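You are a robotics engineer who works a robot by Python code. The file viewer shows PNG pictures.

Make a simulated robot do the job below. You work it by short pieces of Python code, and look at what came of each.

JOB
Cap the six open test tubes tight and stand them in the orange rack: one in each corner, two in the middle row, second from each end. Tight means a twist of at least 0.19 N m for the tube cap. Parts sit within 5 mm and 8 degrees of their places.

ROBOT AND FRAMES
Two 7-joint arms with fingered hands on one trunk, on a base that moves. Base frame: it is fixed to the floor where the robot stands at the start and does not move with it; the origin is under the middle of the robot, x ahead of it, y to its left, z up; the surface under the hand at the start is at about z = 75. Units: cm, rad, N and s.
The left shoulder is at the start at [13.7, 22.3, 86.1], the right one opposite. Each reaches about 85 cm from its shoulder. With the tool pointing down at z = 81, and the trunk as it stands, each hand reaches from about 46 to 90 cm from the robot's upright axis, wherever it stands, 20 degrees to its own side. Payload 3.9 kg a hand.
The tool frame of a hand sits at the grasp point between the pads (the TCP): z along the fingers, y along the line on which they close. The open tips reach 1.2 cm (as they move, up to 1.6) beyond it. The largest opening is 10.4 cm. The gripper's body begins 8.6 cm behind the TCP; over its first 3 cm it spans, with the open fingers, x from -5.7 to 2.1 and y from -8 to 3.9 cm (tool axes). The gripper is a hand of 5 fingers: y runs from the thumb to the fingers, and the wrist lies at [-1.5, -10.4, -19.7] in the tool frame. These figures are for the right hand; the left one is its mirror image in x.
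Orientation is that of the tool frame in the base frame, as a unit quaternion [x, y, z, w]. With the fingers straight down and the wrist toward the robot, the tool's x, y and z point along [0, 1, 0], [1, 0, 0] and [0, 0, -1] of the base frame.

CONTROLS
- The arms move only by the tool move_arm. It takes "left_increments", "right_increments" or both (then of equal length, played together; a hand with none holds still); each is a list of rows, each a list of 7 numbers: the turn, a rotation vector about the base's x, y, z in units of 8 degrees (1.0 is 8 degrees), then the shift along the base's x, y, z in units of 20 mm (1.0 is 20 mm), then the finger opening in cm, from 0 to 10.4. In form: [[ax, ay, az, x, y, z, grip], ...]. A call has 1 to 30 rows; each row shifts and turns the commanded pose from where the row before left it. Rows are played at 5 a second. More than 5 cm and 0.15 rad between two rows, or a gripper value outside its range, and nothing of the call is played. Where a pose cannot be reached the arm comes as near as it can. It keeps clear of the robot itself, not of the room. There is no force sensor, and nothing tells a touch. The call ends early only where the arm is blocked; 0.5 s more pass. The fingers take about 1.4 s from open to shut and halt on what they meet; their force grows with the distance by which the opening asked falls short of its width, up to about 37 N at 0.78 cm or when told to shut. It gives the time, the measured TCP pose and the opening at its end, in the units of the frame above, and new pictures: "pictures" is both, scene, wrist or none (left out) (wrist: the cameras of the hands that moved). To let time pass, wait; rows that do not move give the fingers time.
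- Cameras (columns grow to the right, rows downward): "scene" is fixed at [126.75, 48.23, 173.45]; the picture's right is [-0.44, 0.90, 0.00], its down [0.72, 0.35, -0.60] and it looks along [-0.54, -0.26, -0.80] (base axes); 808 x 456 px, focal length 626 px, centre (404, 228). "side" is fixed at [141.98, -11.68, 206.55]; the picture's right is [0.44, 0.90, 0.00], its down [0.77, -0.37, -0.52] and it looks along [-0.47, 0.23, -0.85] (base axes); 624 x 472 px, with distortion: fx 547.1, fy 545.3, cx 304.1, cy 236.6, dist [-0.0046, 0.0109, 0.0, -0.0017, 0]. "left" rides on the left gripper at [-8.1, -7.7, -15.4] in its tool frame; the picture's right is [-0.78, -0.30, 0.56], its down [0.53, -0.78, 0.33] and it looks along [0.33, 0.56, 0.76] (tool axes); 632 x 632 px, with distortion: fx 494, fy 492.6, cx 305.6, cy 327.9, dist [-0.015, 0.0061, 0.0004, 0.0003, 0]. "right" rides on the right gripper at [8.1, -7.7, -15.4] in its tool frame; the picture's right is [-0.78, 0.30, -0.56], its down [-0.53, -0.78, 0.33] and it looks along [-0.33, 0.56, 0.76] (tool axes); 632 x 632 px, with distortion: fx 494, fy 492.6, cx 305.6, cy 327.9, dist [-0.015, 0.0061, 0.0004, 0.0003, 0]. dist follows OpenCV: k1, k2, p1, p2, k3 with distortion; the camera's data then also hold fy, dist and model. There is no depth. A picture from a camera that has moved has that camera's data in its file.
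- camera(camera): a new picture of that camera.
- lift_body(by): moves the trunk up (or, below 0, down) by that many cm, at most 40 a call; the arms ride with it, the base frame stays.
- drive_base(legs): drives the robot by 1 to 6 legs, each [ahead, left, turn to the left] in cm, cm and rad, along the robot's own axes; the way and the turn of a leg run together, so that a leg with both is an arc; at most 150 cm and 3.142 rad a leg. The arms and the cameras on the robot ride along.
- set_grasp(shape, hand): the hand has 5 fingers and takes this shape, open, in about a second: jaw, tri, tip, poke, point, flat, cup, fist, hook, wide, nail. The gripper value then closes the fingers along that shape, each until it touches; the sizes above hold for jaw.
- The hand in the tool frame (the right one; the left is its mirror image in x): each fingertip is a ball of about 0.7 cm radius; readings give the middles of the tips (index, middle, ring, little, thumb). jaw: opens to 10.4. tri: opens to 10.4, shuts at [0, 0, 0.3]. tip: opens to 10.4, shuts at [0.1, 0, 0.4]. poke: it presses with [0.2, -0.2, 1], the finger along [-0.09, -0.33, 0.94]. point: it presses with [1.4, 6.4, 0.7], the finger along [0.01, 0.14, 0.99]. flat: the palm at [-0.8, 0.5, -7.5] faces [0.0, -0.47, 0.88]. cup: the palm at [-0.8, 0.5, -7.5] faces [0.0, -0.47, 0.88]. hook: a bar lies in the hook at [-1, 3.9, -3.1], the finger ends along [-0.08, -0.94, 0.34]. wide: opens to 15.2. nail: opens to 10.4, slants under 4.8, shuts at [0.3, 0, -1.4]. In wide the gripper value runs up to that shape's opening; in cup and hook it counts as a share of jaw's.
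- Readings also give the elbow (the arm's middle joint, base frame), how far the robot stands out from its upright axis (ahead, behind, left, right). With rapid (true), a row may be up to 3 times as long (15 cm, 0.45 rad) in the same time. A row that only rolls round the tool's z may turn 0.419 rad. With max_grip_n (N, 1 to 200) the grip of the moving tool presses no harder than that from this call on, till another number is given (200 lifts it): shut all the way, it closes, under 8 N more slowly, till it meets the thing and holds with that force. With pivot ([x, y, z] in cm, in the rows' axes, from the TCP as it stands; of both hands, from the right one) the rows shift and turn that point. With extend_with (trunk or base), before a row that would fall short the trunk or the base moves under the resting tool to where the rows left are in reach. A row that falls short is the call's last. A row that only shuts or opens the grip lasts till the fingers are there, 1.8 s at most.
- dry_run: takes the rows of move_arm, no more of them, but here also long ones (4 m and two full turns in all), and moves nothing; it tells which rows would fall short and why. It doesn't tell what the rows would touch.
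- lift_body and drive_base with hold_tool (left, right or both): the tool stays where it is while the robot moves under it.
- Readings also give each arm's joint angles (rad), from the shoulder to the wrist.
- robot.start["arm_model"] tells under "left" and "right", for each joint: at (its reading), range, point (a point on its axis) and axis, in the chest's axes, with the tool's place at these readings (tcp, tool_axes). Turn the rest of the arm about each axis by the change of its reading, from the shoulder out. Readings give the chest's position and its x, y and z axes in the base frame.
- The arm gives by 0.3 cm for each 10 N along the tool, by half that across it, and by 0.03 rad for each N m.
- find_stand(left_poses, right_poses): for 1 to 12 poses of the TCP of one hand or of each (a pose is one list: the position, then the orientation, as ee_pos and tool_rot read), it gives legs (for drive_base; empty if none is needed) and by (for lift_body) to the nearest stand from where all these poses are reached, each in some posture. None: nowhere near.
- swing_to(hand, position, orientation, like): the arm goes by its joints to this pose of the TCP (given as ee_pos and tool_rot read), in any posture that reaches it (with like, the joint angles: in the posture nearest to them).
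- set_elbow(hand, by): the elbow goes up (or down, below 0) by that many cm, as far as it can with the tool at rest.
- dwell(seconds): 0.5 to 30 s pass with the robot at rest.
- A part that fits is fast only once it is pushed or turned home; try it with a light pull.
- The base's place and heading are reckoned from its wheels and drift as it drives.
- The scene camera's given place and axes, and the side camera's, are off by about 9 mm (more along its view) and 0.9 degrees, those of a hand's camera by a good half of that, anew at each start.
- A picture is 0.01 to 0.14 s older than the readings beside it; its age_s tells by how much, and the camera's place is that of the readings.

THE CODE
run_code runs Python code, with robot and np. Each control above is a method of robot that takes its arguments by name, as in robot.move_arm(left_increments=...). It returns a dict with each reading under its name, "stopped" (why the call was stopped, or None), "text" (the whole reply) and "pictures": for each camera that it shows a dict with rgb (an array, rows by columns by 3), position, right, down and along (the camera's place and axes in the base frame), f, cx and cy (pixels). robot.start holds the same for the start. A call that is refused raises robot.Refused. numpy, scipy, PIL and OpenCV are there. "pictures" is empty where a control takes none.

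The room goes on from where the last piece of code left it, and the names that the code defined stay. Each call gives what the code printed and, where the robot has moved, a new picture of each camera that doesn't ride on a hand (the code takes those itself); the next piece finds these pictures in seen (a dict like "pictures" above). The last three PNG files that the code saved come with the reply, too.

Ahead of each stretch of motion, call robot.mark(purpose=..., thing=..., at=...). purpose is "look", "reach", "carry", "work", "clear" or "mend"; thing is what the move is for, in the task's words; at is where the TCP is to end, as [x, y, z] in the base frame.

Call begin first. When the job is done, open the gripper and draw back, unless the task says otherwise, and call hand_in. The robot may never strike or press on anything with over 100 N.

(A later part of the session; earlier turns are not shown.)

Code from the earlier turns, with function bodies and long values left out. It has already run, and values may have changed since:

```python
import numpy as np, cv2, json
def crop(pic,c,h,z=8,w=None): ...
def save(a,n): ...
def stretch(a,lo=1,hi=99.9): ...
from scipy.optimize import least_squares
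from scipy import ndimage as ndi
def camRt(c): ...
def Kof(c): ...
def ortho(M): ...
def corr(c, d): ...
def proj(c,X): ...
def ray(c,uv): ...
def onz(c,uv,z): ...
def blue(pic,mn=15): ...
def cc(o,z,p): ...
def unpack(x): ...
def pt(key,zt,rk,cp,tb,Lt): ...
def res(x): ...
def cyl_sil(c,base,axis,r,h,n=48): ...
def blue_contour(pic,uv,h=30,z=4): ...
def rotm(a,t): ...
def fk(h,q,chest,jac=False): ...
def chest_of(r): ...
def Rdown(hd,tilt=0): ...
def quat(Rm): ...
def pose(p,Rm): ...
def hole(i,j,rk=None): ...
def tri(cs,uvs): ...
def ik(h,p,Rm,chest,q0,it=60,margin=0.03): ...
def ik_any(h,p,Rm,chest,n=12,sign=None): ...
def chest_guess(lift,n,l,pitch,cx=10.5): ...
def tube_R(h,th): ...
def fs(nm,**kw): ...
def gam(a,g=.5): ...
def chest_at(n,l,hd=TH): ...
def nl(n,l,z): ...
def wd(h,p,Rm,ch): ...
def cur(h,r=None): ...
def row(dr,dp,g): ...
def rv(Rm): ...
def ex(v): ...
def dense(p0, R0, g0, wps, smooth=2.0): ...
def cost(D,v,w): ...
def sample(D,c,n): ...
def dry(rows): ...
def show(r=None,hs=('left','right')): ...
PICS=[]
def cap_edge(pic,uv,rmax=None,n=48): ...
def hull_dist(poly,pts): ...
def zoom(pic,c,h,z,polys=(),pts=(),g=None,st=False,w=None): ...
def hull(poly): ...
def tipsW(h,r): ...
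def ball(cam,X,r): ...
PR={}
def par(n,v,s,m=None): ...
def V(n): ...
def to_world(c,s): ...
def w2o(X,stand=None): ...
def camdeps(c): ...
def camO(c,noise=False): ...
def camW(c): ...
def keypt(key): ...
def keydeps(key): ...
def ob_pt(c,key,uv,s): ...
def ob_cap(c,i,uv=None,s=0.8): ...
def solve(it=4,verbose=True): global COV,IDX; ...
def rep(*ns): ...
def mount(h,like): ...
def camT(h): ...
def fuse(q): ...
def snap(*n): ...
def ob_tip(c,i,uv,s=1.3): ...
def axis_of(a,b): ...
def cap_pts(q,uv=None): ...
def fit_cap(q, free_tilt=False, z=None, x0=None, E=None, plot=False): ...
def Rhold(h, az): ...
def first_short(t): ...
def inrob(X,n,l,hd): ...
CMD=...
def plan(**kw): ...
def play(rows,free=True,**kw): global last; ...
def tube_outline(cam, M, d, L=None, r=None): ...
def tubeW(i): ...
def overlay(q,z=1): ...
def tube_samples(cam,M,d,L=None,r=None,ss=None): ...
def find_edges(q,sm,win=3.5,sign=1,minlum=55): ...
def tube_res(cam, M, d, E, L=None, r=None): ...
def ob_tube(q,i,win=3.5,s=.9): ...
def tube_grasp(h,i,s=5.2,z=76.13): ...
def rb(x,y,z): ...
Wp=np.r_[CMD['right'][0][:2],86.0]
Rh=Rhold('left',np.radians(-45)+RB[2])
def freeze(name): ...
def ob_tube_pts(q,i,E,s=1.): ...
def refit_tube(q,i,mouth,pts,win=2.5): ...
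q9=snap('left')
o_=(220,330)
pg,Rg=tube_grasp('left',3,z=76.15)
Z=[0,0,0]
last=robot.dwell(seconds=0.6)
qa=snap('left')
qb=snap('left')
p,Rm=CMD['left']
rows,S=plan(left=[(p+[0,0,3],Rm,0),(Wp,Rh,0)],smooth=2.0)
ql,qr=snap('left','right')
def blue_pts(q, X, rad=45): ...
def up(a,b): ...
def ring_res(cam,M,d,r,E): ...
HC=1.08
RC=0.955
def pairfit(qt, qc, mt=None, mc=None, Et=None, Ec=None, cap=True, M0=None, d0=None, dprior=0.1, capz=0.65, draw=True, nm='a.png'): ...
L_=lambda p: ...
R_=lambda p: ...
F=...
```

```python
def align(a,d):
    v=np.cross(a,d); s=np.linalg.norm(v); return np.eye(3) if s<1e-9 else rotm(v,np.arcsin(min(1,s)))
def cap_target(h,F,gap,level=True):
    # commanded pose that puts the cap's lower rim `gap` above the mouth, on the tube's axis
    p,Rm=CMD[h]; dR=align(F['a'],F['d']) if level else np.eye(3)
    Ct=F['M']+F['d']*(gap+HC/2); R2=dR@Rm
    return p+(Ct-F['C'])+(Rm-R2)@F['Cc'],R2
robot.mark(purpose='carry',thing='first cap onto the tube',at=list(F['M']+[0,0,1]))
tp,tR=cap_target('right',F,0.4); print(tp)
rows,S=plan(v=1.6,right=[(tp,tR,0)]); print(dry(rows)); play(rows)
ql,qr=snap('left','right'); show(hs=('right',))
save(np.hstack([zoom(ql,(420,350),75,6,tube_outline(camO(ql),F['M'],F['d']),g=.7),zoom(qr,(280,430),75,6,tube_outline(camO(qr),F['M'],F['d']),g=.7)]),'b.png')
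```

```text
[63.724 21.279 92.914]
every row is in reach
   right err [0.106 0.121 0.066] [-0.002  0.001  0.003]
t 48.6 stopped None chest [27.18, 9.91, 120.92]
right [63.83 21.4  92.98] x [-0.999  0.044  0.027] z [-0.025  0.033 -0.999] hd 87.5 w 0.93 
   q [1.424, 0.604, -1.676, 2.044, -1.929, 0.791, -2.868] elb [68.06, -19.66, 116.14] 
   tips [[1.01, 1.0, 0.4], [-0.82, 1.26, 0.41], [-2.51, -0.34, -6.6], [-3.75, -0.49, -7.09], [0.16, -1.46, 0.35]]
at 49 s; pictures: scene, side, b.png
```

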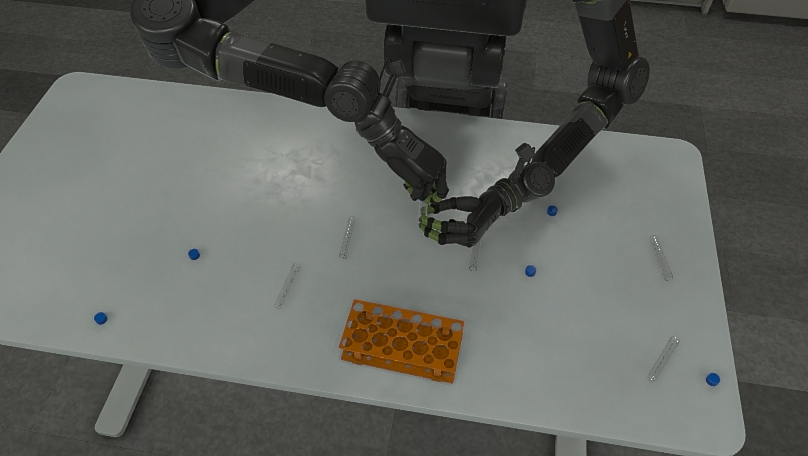

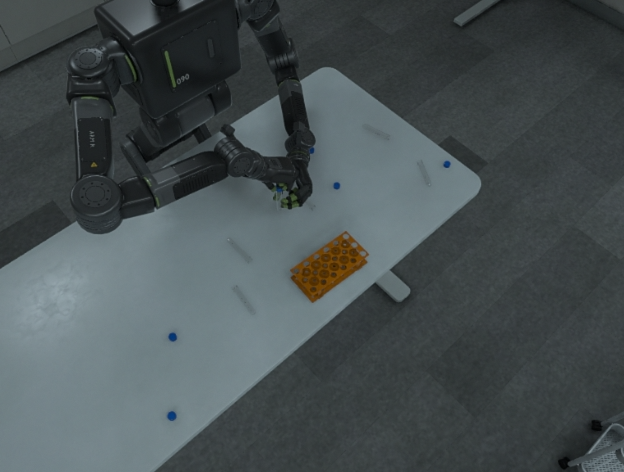

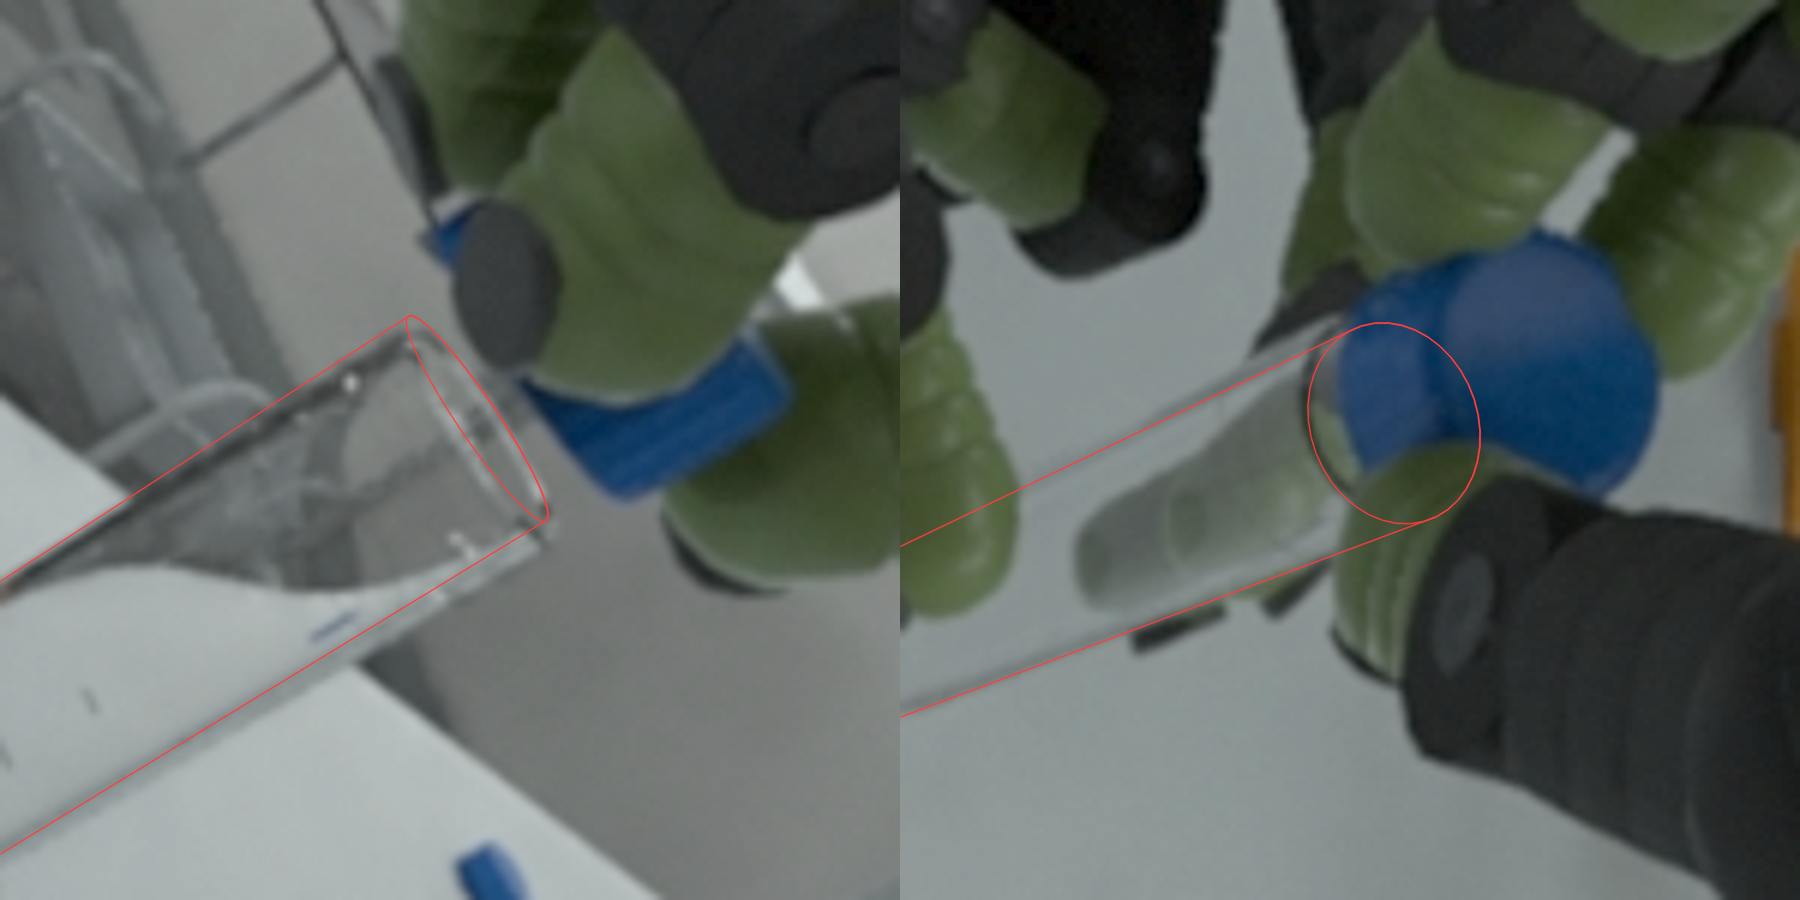

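```python
L_=lambda p:cc((345,275),6,p); R_=lambda p:cc((205,355),6,(p[0]-900,p[1]))
F=pairfit(ql,qr,L_((480,435)),None,[L_(p) for p in[(200,455),(20,570),(330,665),(150,772)]],[R_(p) for p in[(1150,422),(1060,465),(1000,670),(1200,600),(910,705)]],M0=F['M'],d0=F['d'],dprior=.015)
def relcap(F):
    e=F['C']-F['a']*HC/2-F['M']; g=e@F['d']; print('rim gap %.2f'%g,'lateral',e-g*F['d'],'tilt deg %.1f'%np.degrees(np.arccos(min(1,F['a']@F['d']))))
relcap(F)
```

```text
mouth [63.601 21.297 91.179] d [ 0.003 -0.003  1.   ] [0.074 0.064 0.024 0.008 0.007] | in hand [-5.181 -0.152  0.471] [-1.     0.002  0.004] 
cap [63.773 21.402 92.166] a [0.025 0.016 1.   ] [0.069 0.058 0.02  0.018 0.019] | in hand [-0.031  0.042  0.64 ] 
offset [-0.093 -0.003 -0.111 -0.     0.     0.   ] cost 13.3/86
rim gap 0.45 lateral [ 0.157  0.097 -0.   ] tilt deg 1.6
at 49 s; pictures: a.png
```

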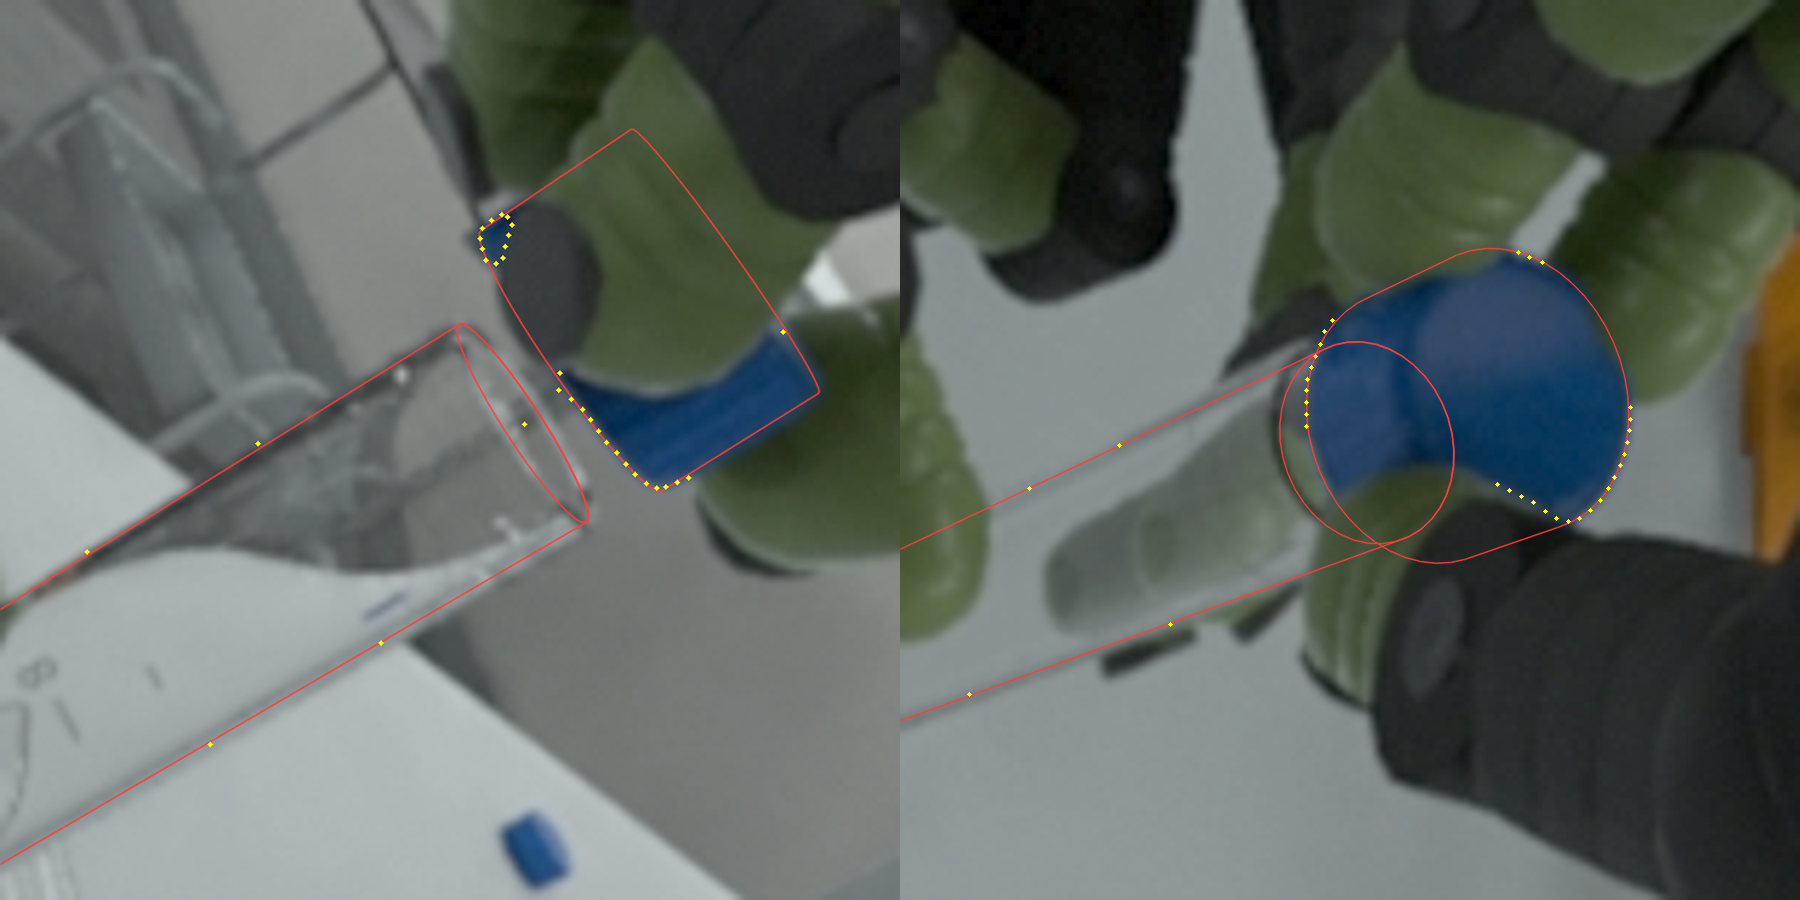

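```python
t1,R1=cap_target('right',F,0.25,False); t2,R2=cap_target('right',F,-0.55,False); p,Rm=CMD['right']
rows={'right':[row(Z,t1-p,0)]+[row(Z,(t2-t1)/3,0)]*3}
F0=F; play(rows,free=False)
ql,qr=snap('left','right'); show()
save(np.hstack([zoom(ql,(420,350),75,6,tube_outline(camO(ql),F['M'],F['d']),g=.7),zoom(qr,(280,430),75,6,tube_outline(camO(qr),F['M'],F['d']),g=.7)]),'b.png')
```

```text
right err [-0.024 -0.101 -0.057] [0.001 0.003 0.   ]
t 49.6 stopped None chest [27.18, 9.91, 120.92]
left [63.62 21.73 86.  ] x [-0.001 -0.001 -1.   ] z [ 0.387 -0.922  0.001] hd 22.8 w 1.0 
   q [-0.173, 0.442, -0.504, 1.805, 2.424, -0.281, -0.588] elb [17.85, 44.07, 91.1] 
   tips [[-0.88, 0.97, 0.36], [0.88, 1.09, 0.45], [2.51, -0.46, -6.49], [3.71, -0.47, -7.09], [0.03, -1.46, 0.29]]
right [63.56 21.11 91.88] x [-0.999  0.046  0.029] z [-0.027  0.035 -0.999] hd 87.3 w 0.92 
   q [1.403, 0.604, -1.686, 2.044, -1.96, 0.78, -2.859] elb [67.9, -19.72, 115.2] 
   tips [[1.01, 1.0, 0.4], [-0.82, 1.26, 0.41], [-2.51, -0.34, -6.6], [-3.75, -0.49, -7.09], [0.16, -1.46, 0.35]]
at 50 s; pictures: scene, side, b.png
```

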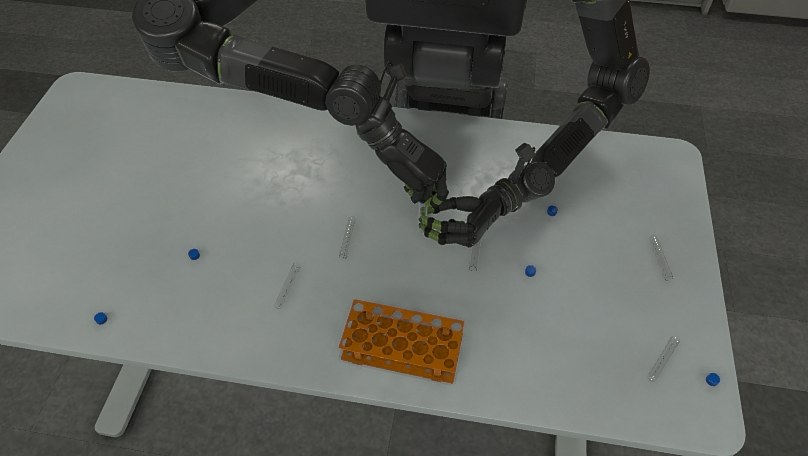

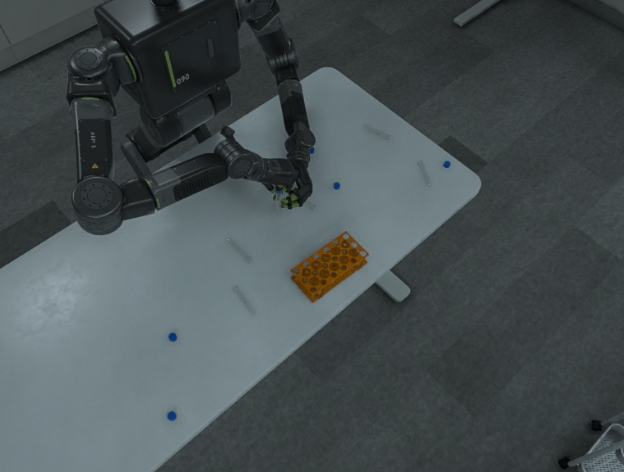

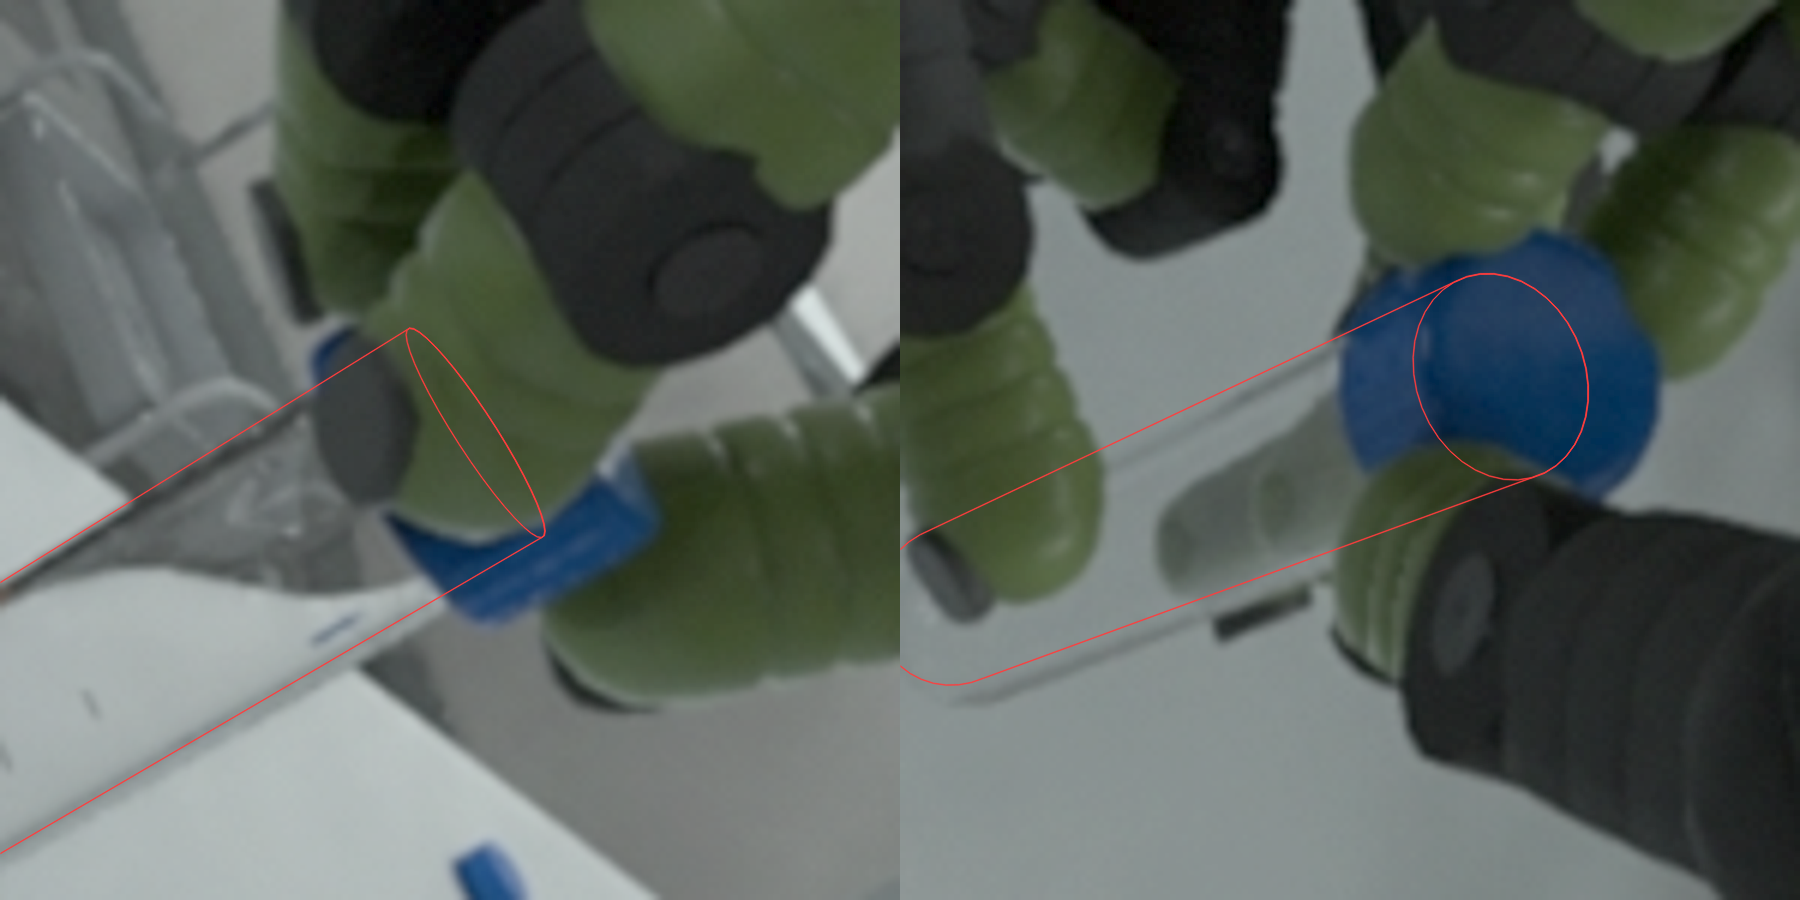

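```python
def bg_shift(qa,qb,mask=None,verbose=False):
    # small motion of a hand camera from the room behind: rotation (base axes, mrad) and shift (mm)
    h=qa['name']; A=cv2.cvtColor(gam(qa['rgb'],.7),cv2.COLOR_RGB2GRAY); B=cv2.cvtColor(gam(qb['rgb'],.7),cv2.COLOR_RGB2GRAY)
    m=np.full(A.shape,255,np.uint8)
    own=np.array([[0,275],[110,210],[200,220],[330,320],[480,290],[480,400],[350,500],[200,540],[60,632],[0,632]])
    if h=='right': own=own*[-1,1]+[632,10]; own[:,0]-=np.array([0,0,10,10,10,10,20,20,0,0])
    cv2.fillPoly(m,[own.astype(np.int32)],0)
    oth=np.array([[380,380],[380,200],[450,0],[632,0],[632,470],[480,450]])
    if h=='right': oth=oth*[-1,1]+[622,0]; oth[3:5,0]=0
    cv2.fillPoly(m,[oth.astype(np.int32)],0)
    p=cv2.goodFeaturesToTrack(A,300,.01,7,mask=m,blockSize=5)
    kw=dict(winSize=(21,21),maxLevel=2,criteria=(3,50,.001))
    p2,st,_=cv2.calcOpticalFlowPyrLK(A,B,p,None,**kw); p3,st2,_=cv2.calcOpticalFlowPyrLK(B,A,p2,None,**kw)
    ok=(st[:,0]>0)&(st2[:,0]>0)&(np.linalg.norm(p3-p,axis=2)[:,0]<.1); p=p[ok,0].astype(float)+.5; p2=p2[ok,0].astype(float)+.5
    cam=camO(qa); X=[]
    for u in p:
        t,d=ray(cam,u); col=qa['rgb'][int(u[1])-3:int(u[1])+4,int(u[0])-3:int(u[0])+4].reshape(-1,3).astype(float)
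        Y=t+d*250
        if d[2]<-.02:
            Yf=t+d*min(300,(30-t[2])/d[2]); Yt=t+d*(75.5-t[2])/d[2]; n_=Yt[0]*.963+Yt[1]*.269; l_=-Yt[0]*.269+Yt[1]*.963
            Y=Yt if(27<n_<96 and -88<l_<58) else Yf
        if (col[:,0]-col[:,2]).max()>35:
            hr=np.linalg.norm(V('rack')[:2]-t[:2]); Y=t+d*hr/np.hypot(d[0],d[1])
        X.append(Y)
    X=np.array(X); P0=qa['tool'][0]; u0=proj(cam,X)
    def f(x):
        c2=dict(cam); Rn=ex(x[:3]*1e-3); c2['position']=P0+Rn@(cam['position']-P0)+x[3:]*.1
        for k in('right','down','along'): c2[k]=Rn@cam[k]
        return np.r_[((proj(c2,X)-u0)-(p2-p)).ravel()/.15,x[3:]/3]
    s=least_squares(f,np.zeros(6),loss='cauchy')
    if verbose: print(len(p),np.median(np.abs(s.fun))*.15)
    return s.x
def cap_in_holder(q,F):
    # cap centre along the tube's axis, in the tube hand's frame, from that hand's own camera
    pt_,Rt_=q['tool']; cam=camO(q); M=pt_+Rt_@F['Mt']; d=Rt_@F['dt']; v=M-cam['position']; n=np.cross(d,v); n/=np.linalg.norm(n)
    B=blue_pts(q,M,55)
    def f(x):
        r=hull_dist(cyl_sil(cam,M+d*x[0]+n*x[1],d,RC,HC),B)/.5; return np.where(r>0,r,-np.sqrt(np.log1p(r*r)))
    s=min((least_squares(f,[g,0],loss='soft_l1') for g in(-.9,-.5)),key=lambda s:s.cost); return s.x
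QL=[PICS[-4],ql]; print(QL[0]['name'])
print(bg_shift(QL[0],ql,verbose=True),cap_in_holder(QL[0],F),cap_in_holder(ql,F))
play({'right':[row(Z,-F['d']*.25,0)]},free=False)
ql=snap('left'); QL.append(ql); print(bg_shift(QL[0],ql),cap_in_holder(ql,F))
save(np.hstack([zoom(q,(385,375),75,6,g=.7) for q in QL[-2:]]),'b.png')
```

```text
left
Traceback (most recent call last):
  File "code44", line 42, in <module>
    print(bg_shift(QL[0],ql,verbose=True),cap_in_holder(QL[0],F),cap_in_holder(ql,F))
          ~~~~~~~~^^^^^^^^^^^^^^^^^^^^^^^
  File "code44", line 23, in bg_shift
    if (col[:,0]-col[:,2]).max()>35:
       ~~~~~~~~~~~~~~~~~~~~~~~^^
ValueError: zero-size array to reduction operation maximum which has no identity
at 50 s; pictures: none, as the robot has not moved
```

```python
def bg_shift(qa,qb,verbose=False):
    h=qa['name']; A=cv2.cvtColor(gam(qa['rgb'],.7),cv2.COLOR_RGB2GRAY); B=cv2.cvtColor(gam(qb['rgb'],.7),cv2.COLOR_RGB2GRAY)
    m=np.zeros(A.shape,np.uint8); m[12:-12,12:-12]=255
    own=np.array([[0,265],[110,200],[200,210],[330,310],[480,290],[480,400],[350,500],[200,550],[70,632],[0,632]])
    oth=np.array([[380,380],[380,200],[450,0],[632,0],[632,470],[480,450]])
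    if h=='right': own=own*[-1,1]+[620,10]; own[[0,-1],0]=632; oth=oth*[-1,1]+[620,0]; oth[3:5,0]=0
    cv2.fillPoly(m,[own.astype(np.int32)],0); cv2.fillPoly(m,[oth.astype(np.int32)],0)
    p=cv2.goodFeaturesToTrack(A,300,.01,7,mask=m,blockSize=5)
    kw=dict(winSize=(21,21),maxLevel=2,criteria=(3,50,.001))
    p2,st,_=cv2.calcOpticalFlowPyrLK(A,B,p,None,**kw); p3,st2,_=cv2.calcOpticalFlowPyrLK(B,A,p2,None,**kw)
    ok=(st[:,0]>0)&(st2[:,0]>0)&(np.linalg.norm(p3-p,axis=2)[:,0]<.1); p=p[ok,0].astype(float)+.5; p2=p2[ok,0].astype(float)+.5
    cam=camO(qa); X=[]
    for u in p:
        t,d=ray(cam,u); col=qa['rgb'][int(u[1])-3:int(u[1])+4,int(u[0])-3:int(u[0])+4].reshape(-1,3).astype(float)
        Y=t+d*250
        if d[2]<-.02:
            Yf=t+d*min(300,(30-t[2])/d[2]); Yt=t+d*(75.5-t[2])/d[2]; n_=Yt[0]*.963+Yt[1]*.269; l_=-Yt[0]*.269+Yt[1]*.963
            Y=Yt if(27<n_<96 and -88<l_<58) else Yf
        if (col[:,0]-col[:,2]).max()>35 and d[2]<-.02: Y=t+d*(78.5-t[2])/d[2]
        X.append(Y)
    X=np.array(X); P0=qa['tool'][0]; u0=proj(cam,X)
    def f(x):
        c2=dict(cam); Rn=ex(x[:3]*1e-3); c2['position']=P0+Rn@(cam['position']-P0)+x[3:]*.1
        for k in('right','down','along'): c2[k]=Rn@cam[k]
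        return np.r_[((proj(c2,X)-u0)-(p2-p)).ravel()/.15,x[3:]/3]
    s=least_squares(f,np.zeros(6),loss='cauchy')
    if verbose: print(len(p),np.median(np.abs(s.fun))*.15)
    return s.x
print(bg_shift(QL[0],ql,verbose=True),cap_in_holder(QL[0],F),cap_in_holder(ql,F))
play({'right':[row(Z,-F['d']*.25,0)]},free=False)
ql=snap('left'); QL.append(ql); print(bg_shift(QL[0],ql),cap_in_holder(ql,F))
save(np.hstack([zoom(q,(385,375),75,6,g=.7) for q in QL[-2:]]),'b.png')
```

```text
268 0.06245156186599843
[-0.375 -0.317 -0.2   -0.01  -0.043  0.121] [0.459 0.184] [-0.553 -0.038]
   right err [ 0.037 -0.041 -0.067] [ 0.    -0.001  0.   ]
[ 0.95   1.068  0.349 -0.122  0.227 -0.72 ] [-1.149 -0.036]
at 50 s; pictures: scene, side, b.png
```

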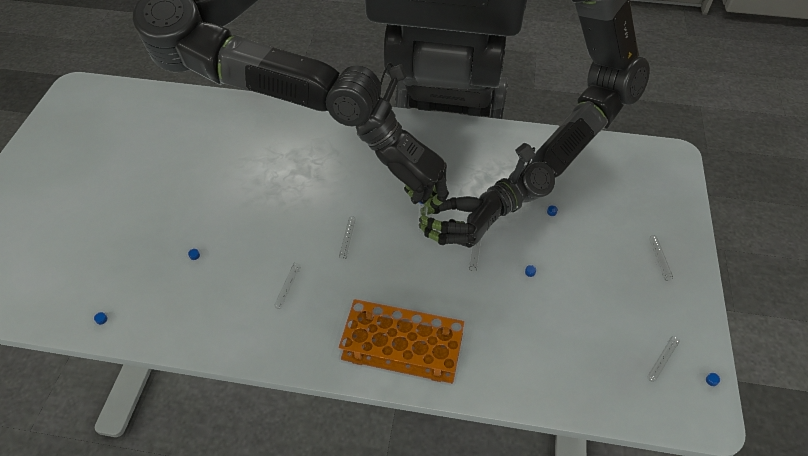

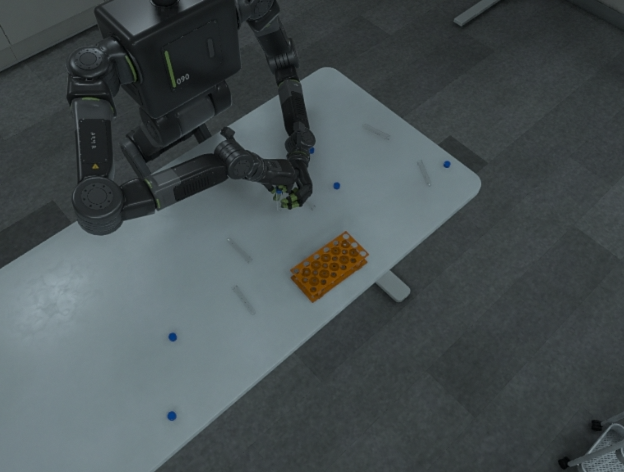

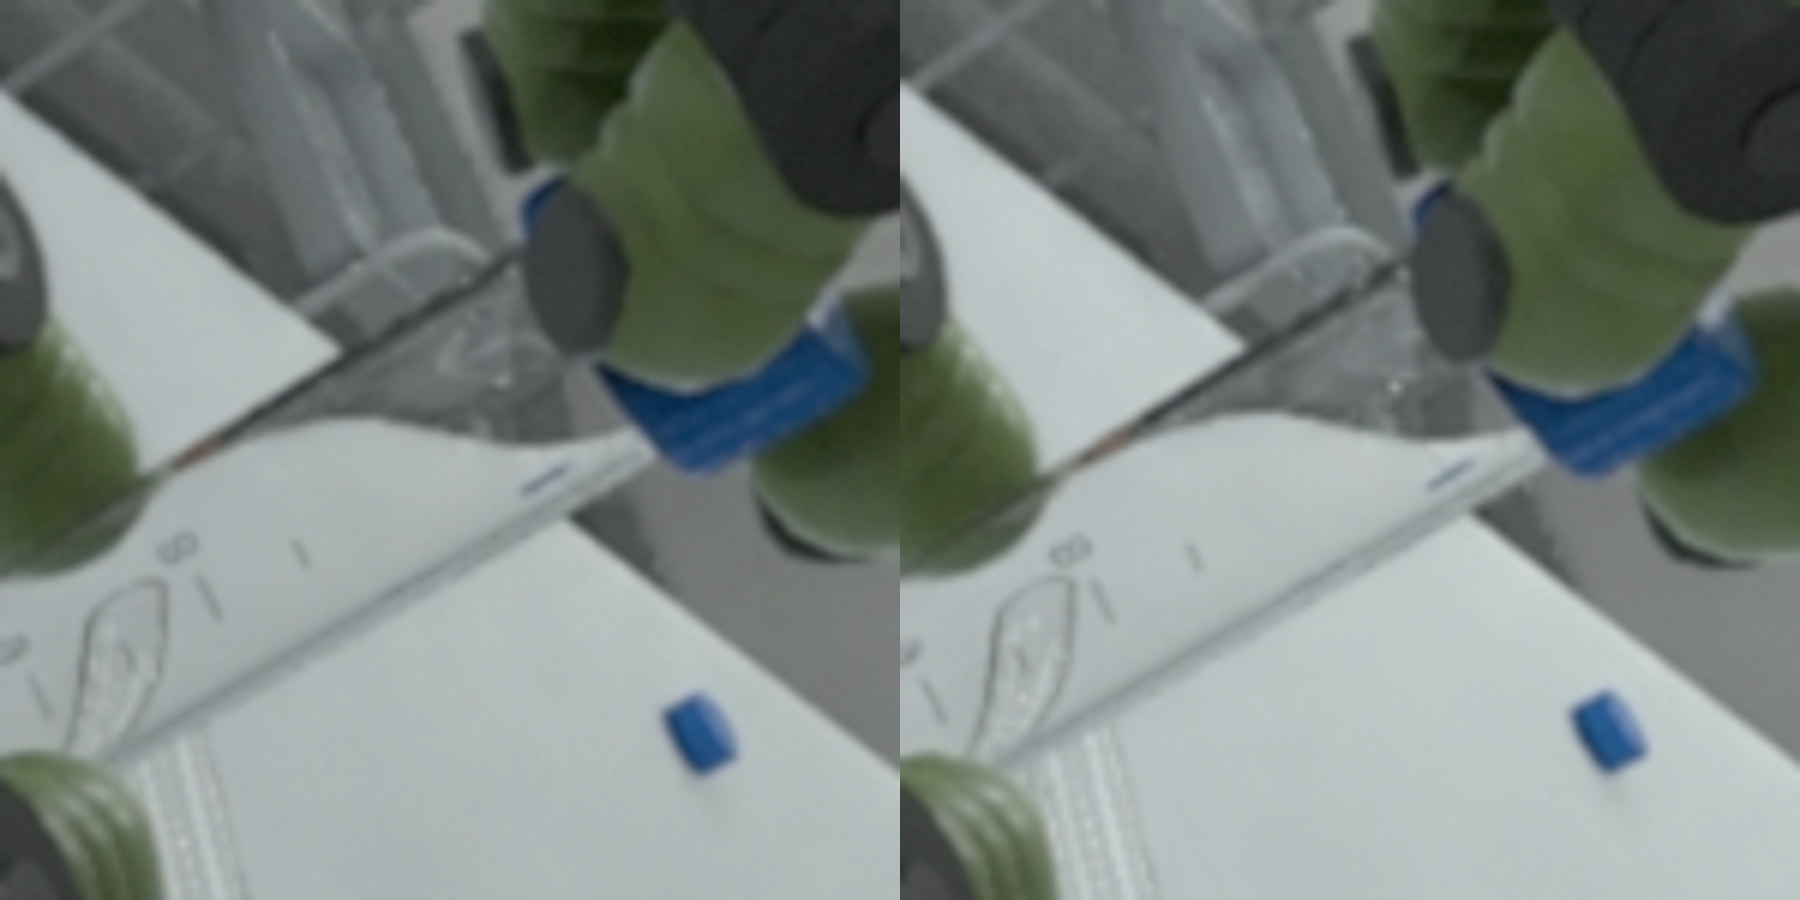

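```python
def screw_rows(h,F,deg,drop,w=0.145,g=0):
    p,Rm=CMD[h]; piv=p+Rm@F['Cc']; d=F['d']; n=int(np.ceil(np.radians(abs(deg))/w))+1
    sp=np.ones(n); sp[0]=sp[-1]=.5; sp/=sp.sum(); rows=[]
    for s_ in sp:
        v=-d*np.radians(deg)*s_; p2=piv+ex(v)@(p-piv)-d*drop*s_; piv=piv-d*drop*s_
        rows.append(row(v,p2-p,g)); p=p2
    return {h:rows}
robot.mark(purpose='work',thing='screw the first cap on',at=list(CMD['right'][0]))
print(dry(screw_rows('right',F,380,.3)))
play(screw_rows('right',F,100,.06),free=False); show()
ql,qr=snap('left','right'); QL.append(ql); print(bg_shift(QL[0],ql),cap_in_holder(ql,F))
save(np.hstack([zoom(ql,(385,375),75,6,g=.7),zoom(qr,(290,420),75,6,g=.7)]),'b.png')
```

```text
every row is in reach
   right err [0.004 0.249 0.053] [-0.002 -0.002 -0.   ]
t 53.4 stopped None chest [27.2, 9.82, 120.9]
left [63.47 21.83 85.85] x [-0.    -0.003 -1.   ] z [ 0.385 -0.923  0.003] hd 22.7 w 1.04 
   q [-0.175, 0.442, -0.503, 1.803, 2.424, -0.283, -0.59] elb [17.8, 43.99, 91.11] 
   tips [[-0.88, 0.97, 0.36], [0.88, 1.09, 0.45], [2.51, -0.46, -6.49], [3.71, -0.47, -7.09], [0.03, -1.46, 0.29]]
right [63.55 21.55 91.68] x [0.219 0.975 0.023] z [ 0.033  0.016 -0.999] hd -12.7 w 0.91 
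   q [1.326, 0.115, -1.681, 2.002, -2.374, 2.016, -0.859] elb [68.02, -4.05, 112.26] 
   tips [[0.97, 1.01, 0.5], [-0.82, 1.26, 0.41], [-2.51, -0.34, -6.6], [-3.75, -0.49, -7.09], [0.16, -1.46, 0.35]]
[-0.806  0.144 -0.487 -0.859  0.953 -0.049] [-0.747  0.049]
at 53 s; pictures: scene, side, b.png
```

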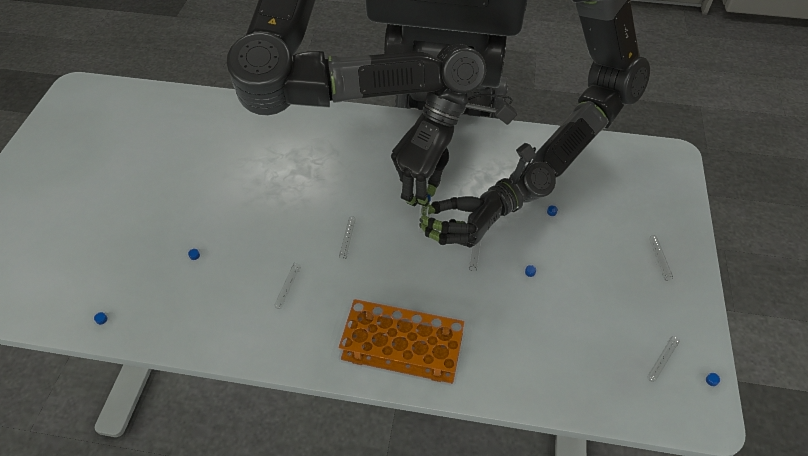

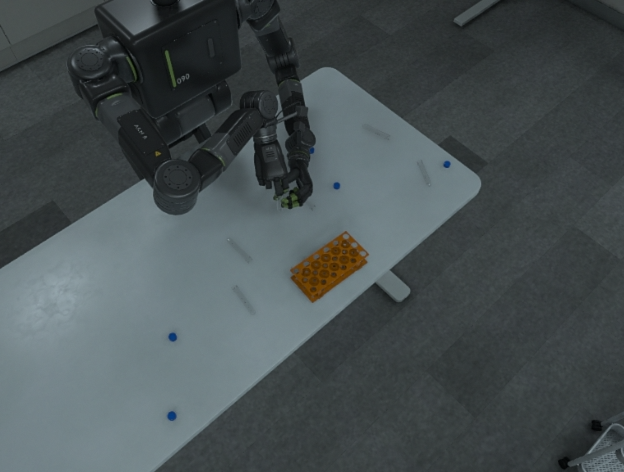

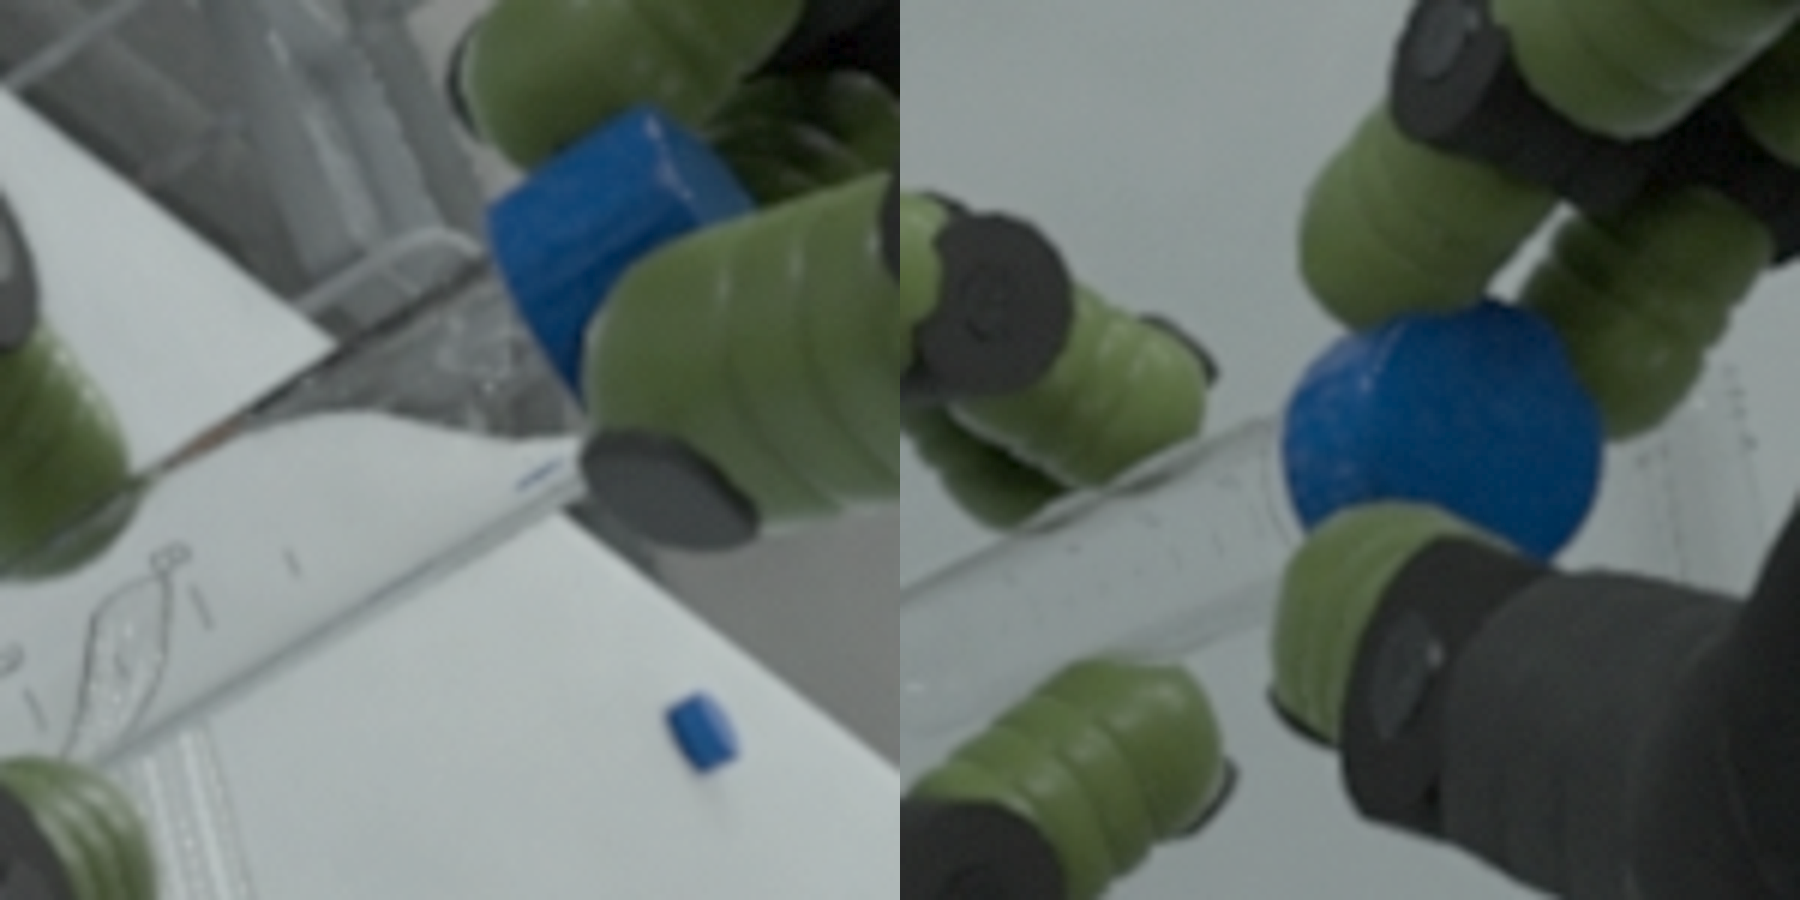

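```python
play(screw_rows('right',F,100,.09),free=False); show()
ql,qr=snap('left','right'); QL.append(ql); print(bg_shift(QL[0],ql),cap_in_holder(ql,F))
save(np.hstack([zoom(ql,(385,375),75,6,g=.7),zoom(qr,(290,420),75,6,g=.7)]),'b.png')
```

```text
right err [-0.101  0.087  0.013] [-0.006  0.006  0.   ]
t 56.7 stopped None chest [27.24, 9.92, 120.8]
left [63.5  21.86 85.85] x [-0.    -0.003 -1.   ] z [ 0.385 -0.923  0.003] hd 22.7 w 1.04 
   q [-0.173, 0.447, -0.506, 1.81, 2.424, -0.276, -0.585] elb [17.96, 44.08, 91.07] 
   tips [[-0.82, 0.99, 0.41], [0.88, 1.09, 0.45], [2.51, -0.46, -6.49], [3.71, -0.47, -7.09], [0.03, -1.46, 0.29]]
right [63.54 21.41 91.55] x [ 0.923 -0.384  0.016] z [-0.    -0.041 -0.999] hd -112.6 w 0.94 
   q [1.468, -0.093, -1.733, 1.276, -1.335, 2.002, 0.52] elb [66.4, 2.39, 116.62] 
   tips [[0.97, 1.01, 0.5], [-0.82, 1.26, 0.41], [-2.51, -0.34, -6.6], [-3.75, -0.49, -7.09], [0.02, -1.52, 0.24]]
[-0.777  0.486 -0.156 -0.561  1.186 -0.062] [-0.798  0.06 ]
at 57 s; pictures: scene, side, b.png
```

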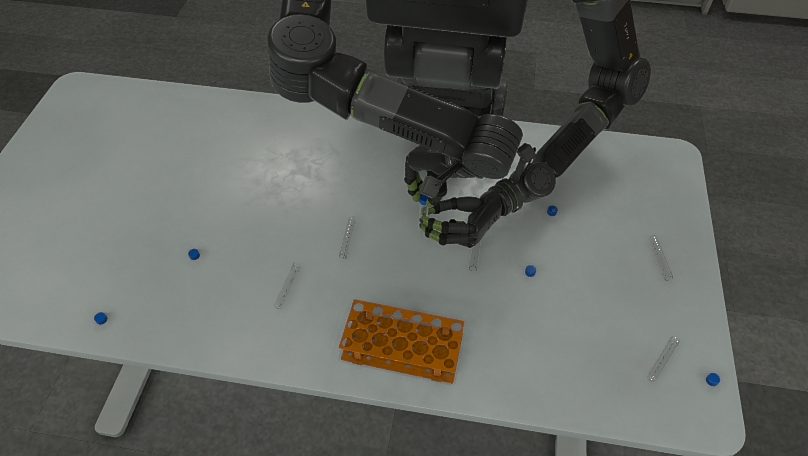

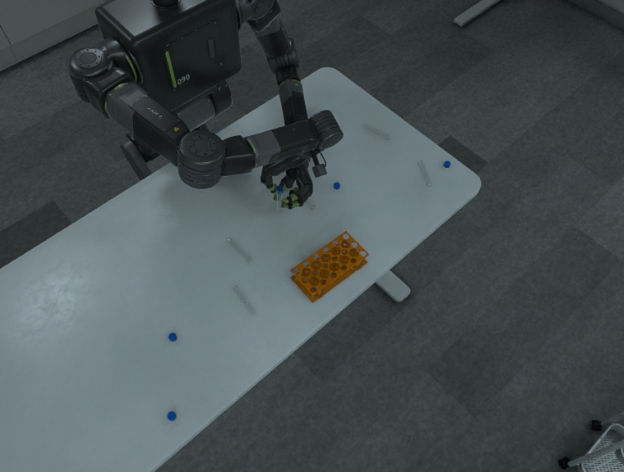

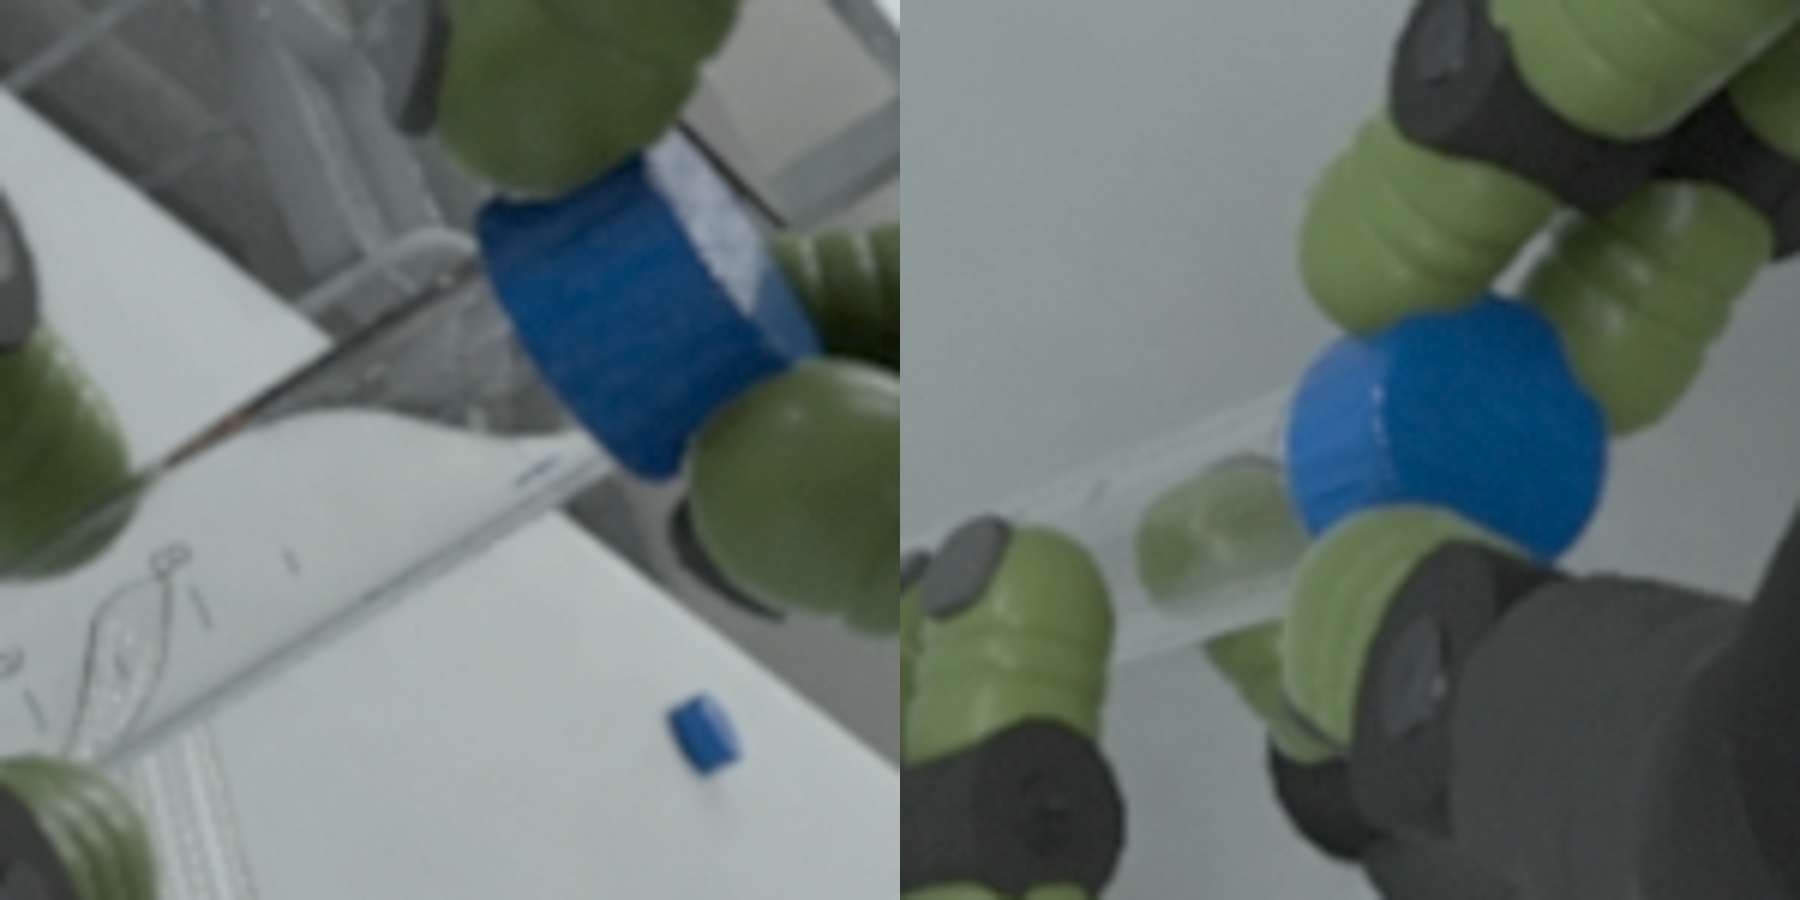

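```python
tot=200; ims=[]
for k in range(4):
    play(screw_rows('right',F,45,.03),free=False); tot+=45
    ql=snap('left'); QL.append(ql); b=bg_shift(QL[0],ql); print(tot,b,cap_in_holder(ql,F),last['left_fingertips'][0:2],last['left_fingertips'][4],last['left_grip_width'])
    ims.append(zoom(ql,(375,385),75,3,g=.7))
    if b[2]<-1.5 or last['stopped']: break
show()
save(np.hstack(ims),'a.png'); qr=snap('right')
save(np.hstack([zoom(ql,(385,375),75,6,g=.7),zoom(qr,(290,420),75,6,g=.7)]),'b.png')
```

```text
right err [-0.045  0.129 -0.007] [-0.004  0.002 -0.004]
245 [-0.988  0.898 -0.17  -0.458  0.956 -0.164] [-0.846  0.114] [[-0.86, 1.07, 0.34], [0.89, 1.06, 0.39]] [0.08, -1.38, 0.35] 0.9
   right err [0.008 0.096 0.053] [ 0.003  0.005 -0.005]
290 [-0.501  0.642 -0.451 -0.498  0.604 -0.045] [-0.87   0.103] [[-0.86, 1.07, 0.34], [0.89, 1.06, 0.39]] [0.08, -1.38, 0.35] 0.89
   right err [ 0.08   0.08  -0.007] [ 0.002 -0.003 -0.002]
335 [-0.152  0.631 -0.409 -0.29   0.354  0.046] [-0.893  0.026] [[-0.86, 1.07, 0.34], [0.92, 1.1, 0.43]] [0.08, -1.38, 0.35] 0.89
   right err [ 0.027 -0.042  0.033] [ 0.001 -0.004 -0.001]
380 [-0.653 -0.776  0.219 -1.194  0.668  0.642] [-1.063 -0.033] [[-0.78, 0.68, 0.34], [0.76, 0.63, 0.22]] [-0.13, -0.61, 0.15] 0.64
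t 64.7 stopped None chest [27.03, 9.89, 120.79]
left [63.5  21.95 86.  ] x [-0.    -0.003 -1.   ] z [ 0.385 -0.923  0.003] hd 22.7 w 0.64 
   q [-0.175, 0.443, -0.503, 1.806, 2.424, -0.281, -0.586] elb [17.87, 44.2, 91.01] 
   tips [[-0.78, 0.68, 0.34], [0.76, 0.63, 0.22], [2.52, -0.61, -6.36], [3.74, -0.68, -6.88], [-0.13, -0.61, 0.15]]
right [63.59 21.18 91.45] x [-0.922  0.386  0.023] z [-0.008  0.04  -0.999] hd 67.2 w 0.99 
   q [0.328, 0.035, -0.531, 2.149, -2.719, 1.714, 3.016] elb [48.08, -7.74, 90.1] 
   tips [[0.86, 1.06, 0.46], [-0.89, 1.07, 0.46], [-2.51, -0.34, -6.6], [-3.75, -0.49, -7.09], [0.16, -1.53, 0.3]]
at 65 s; pictures: scene, side, a.png, b.png
```

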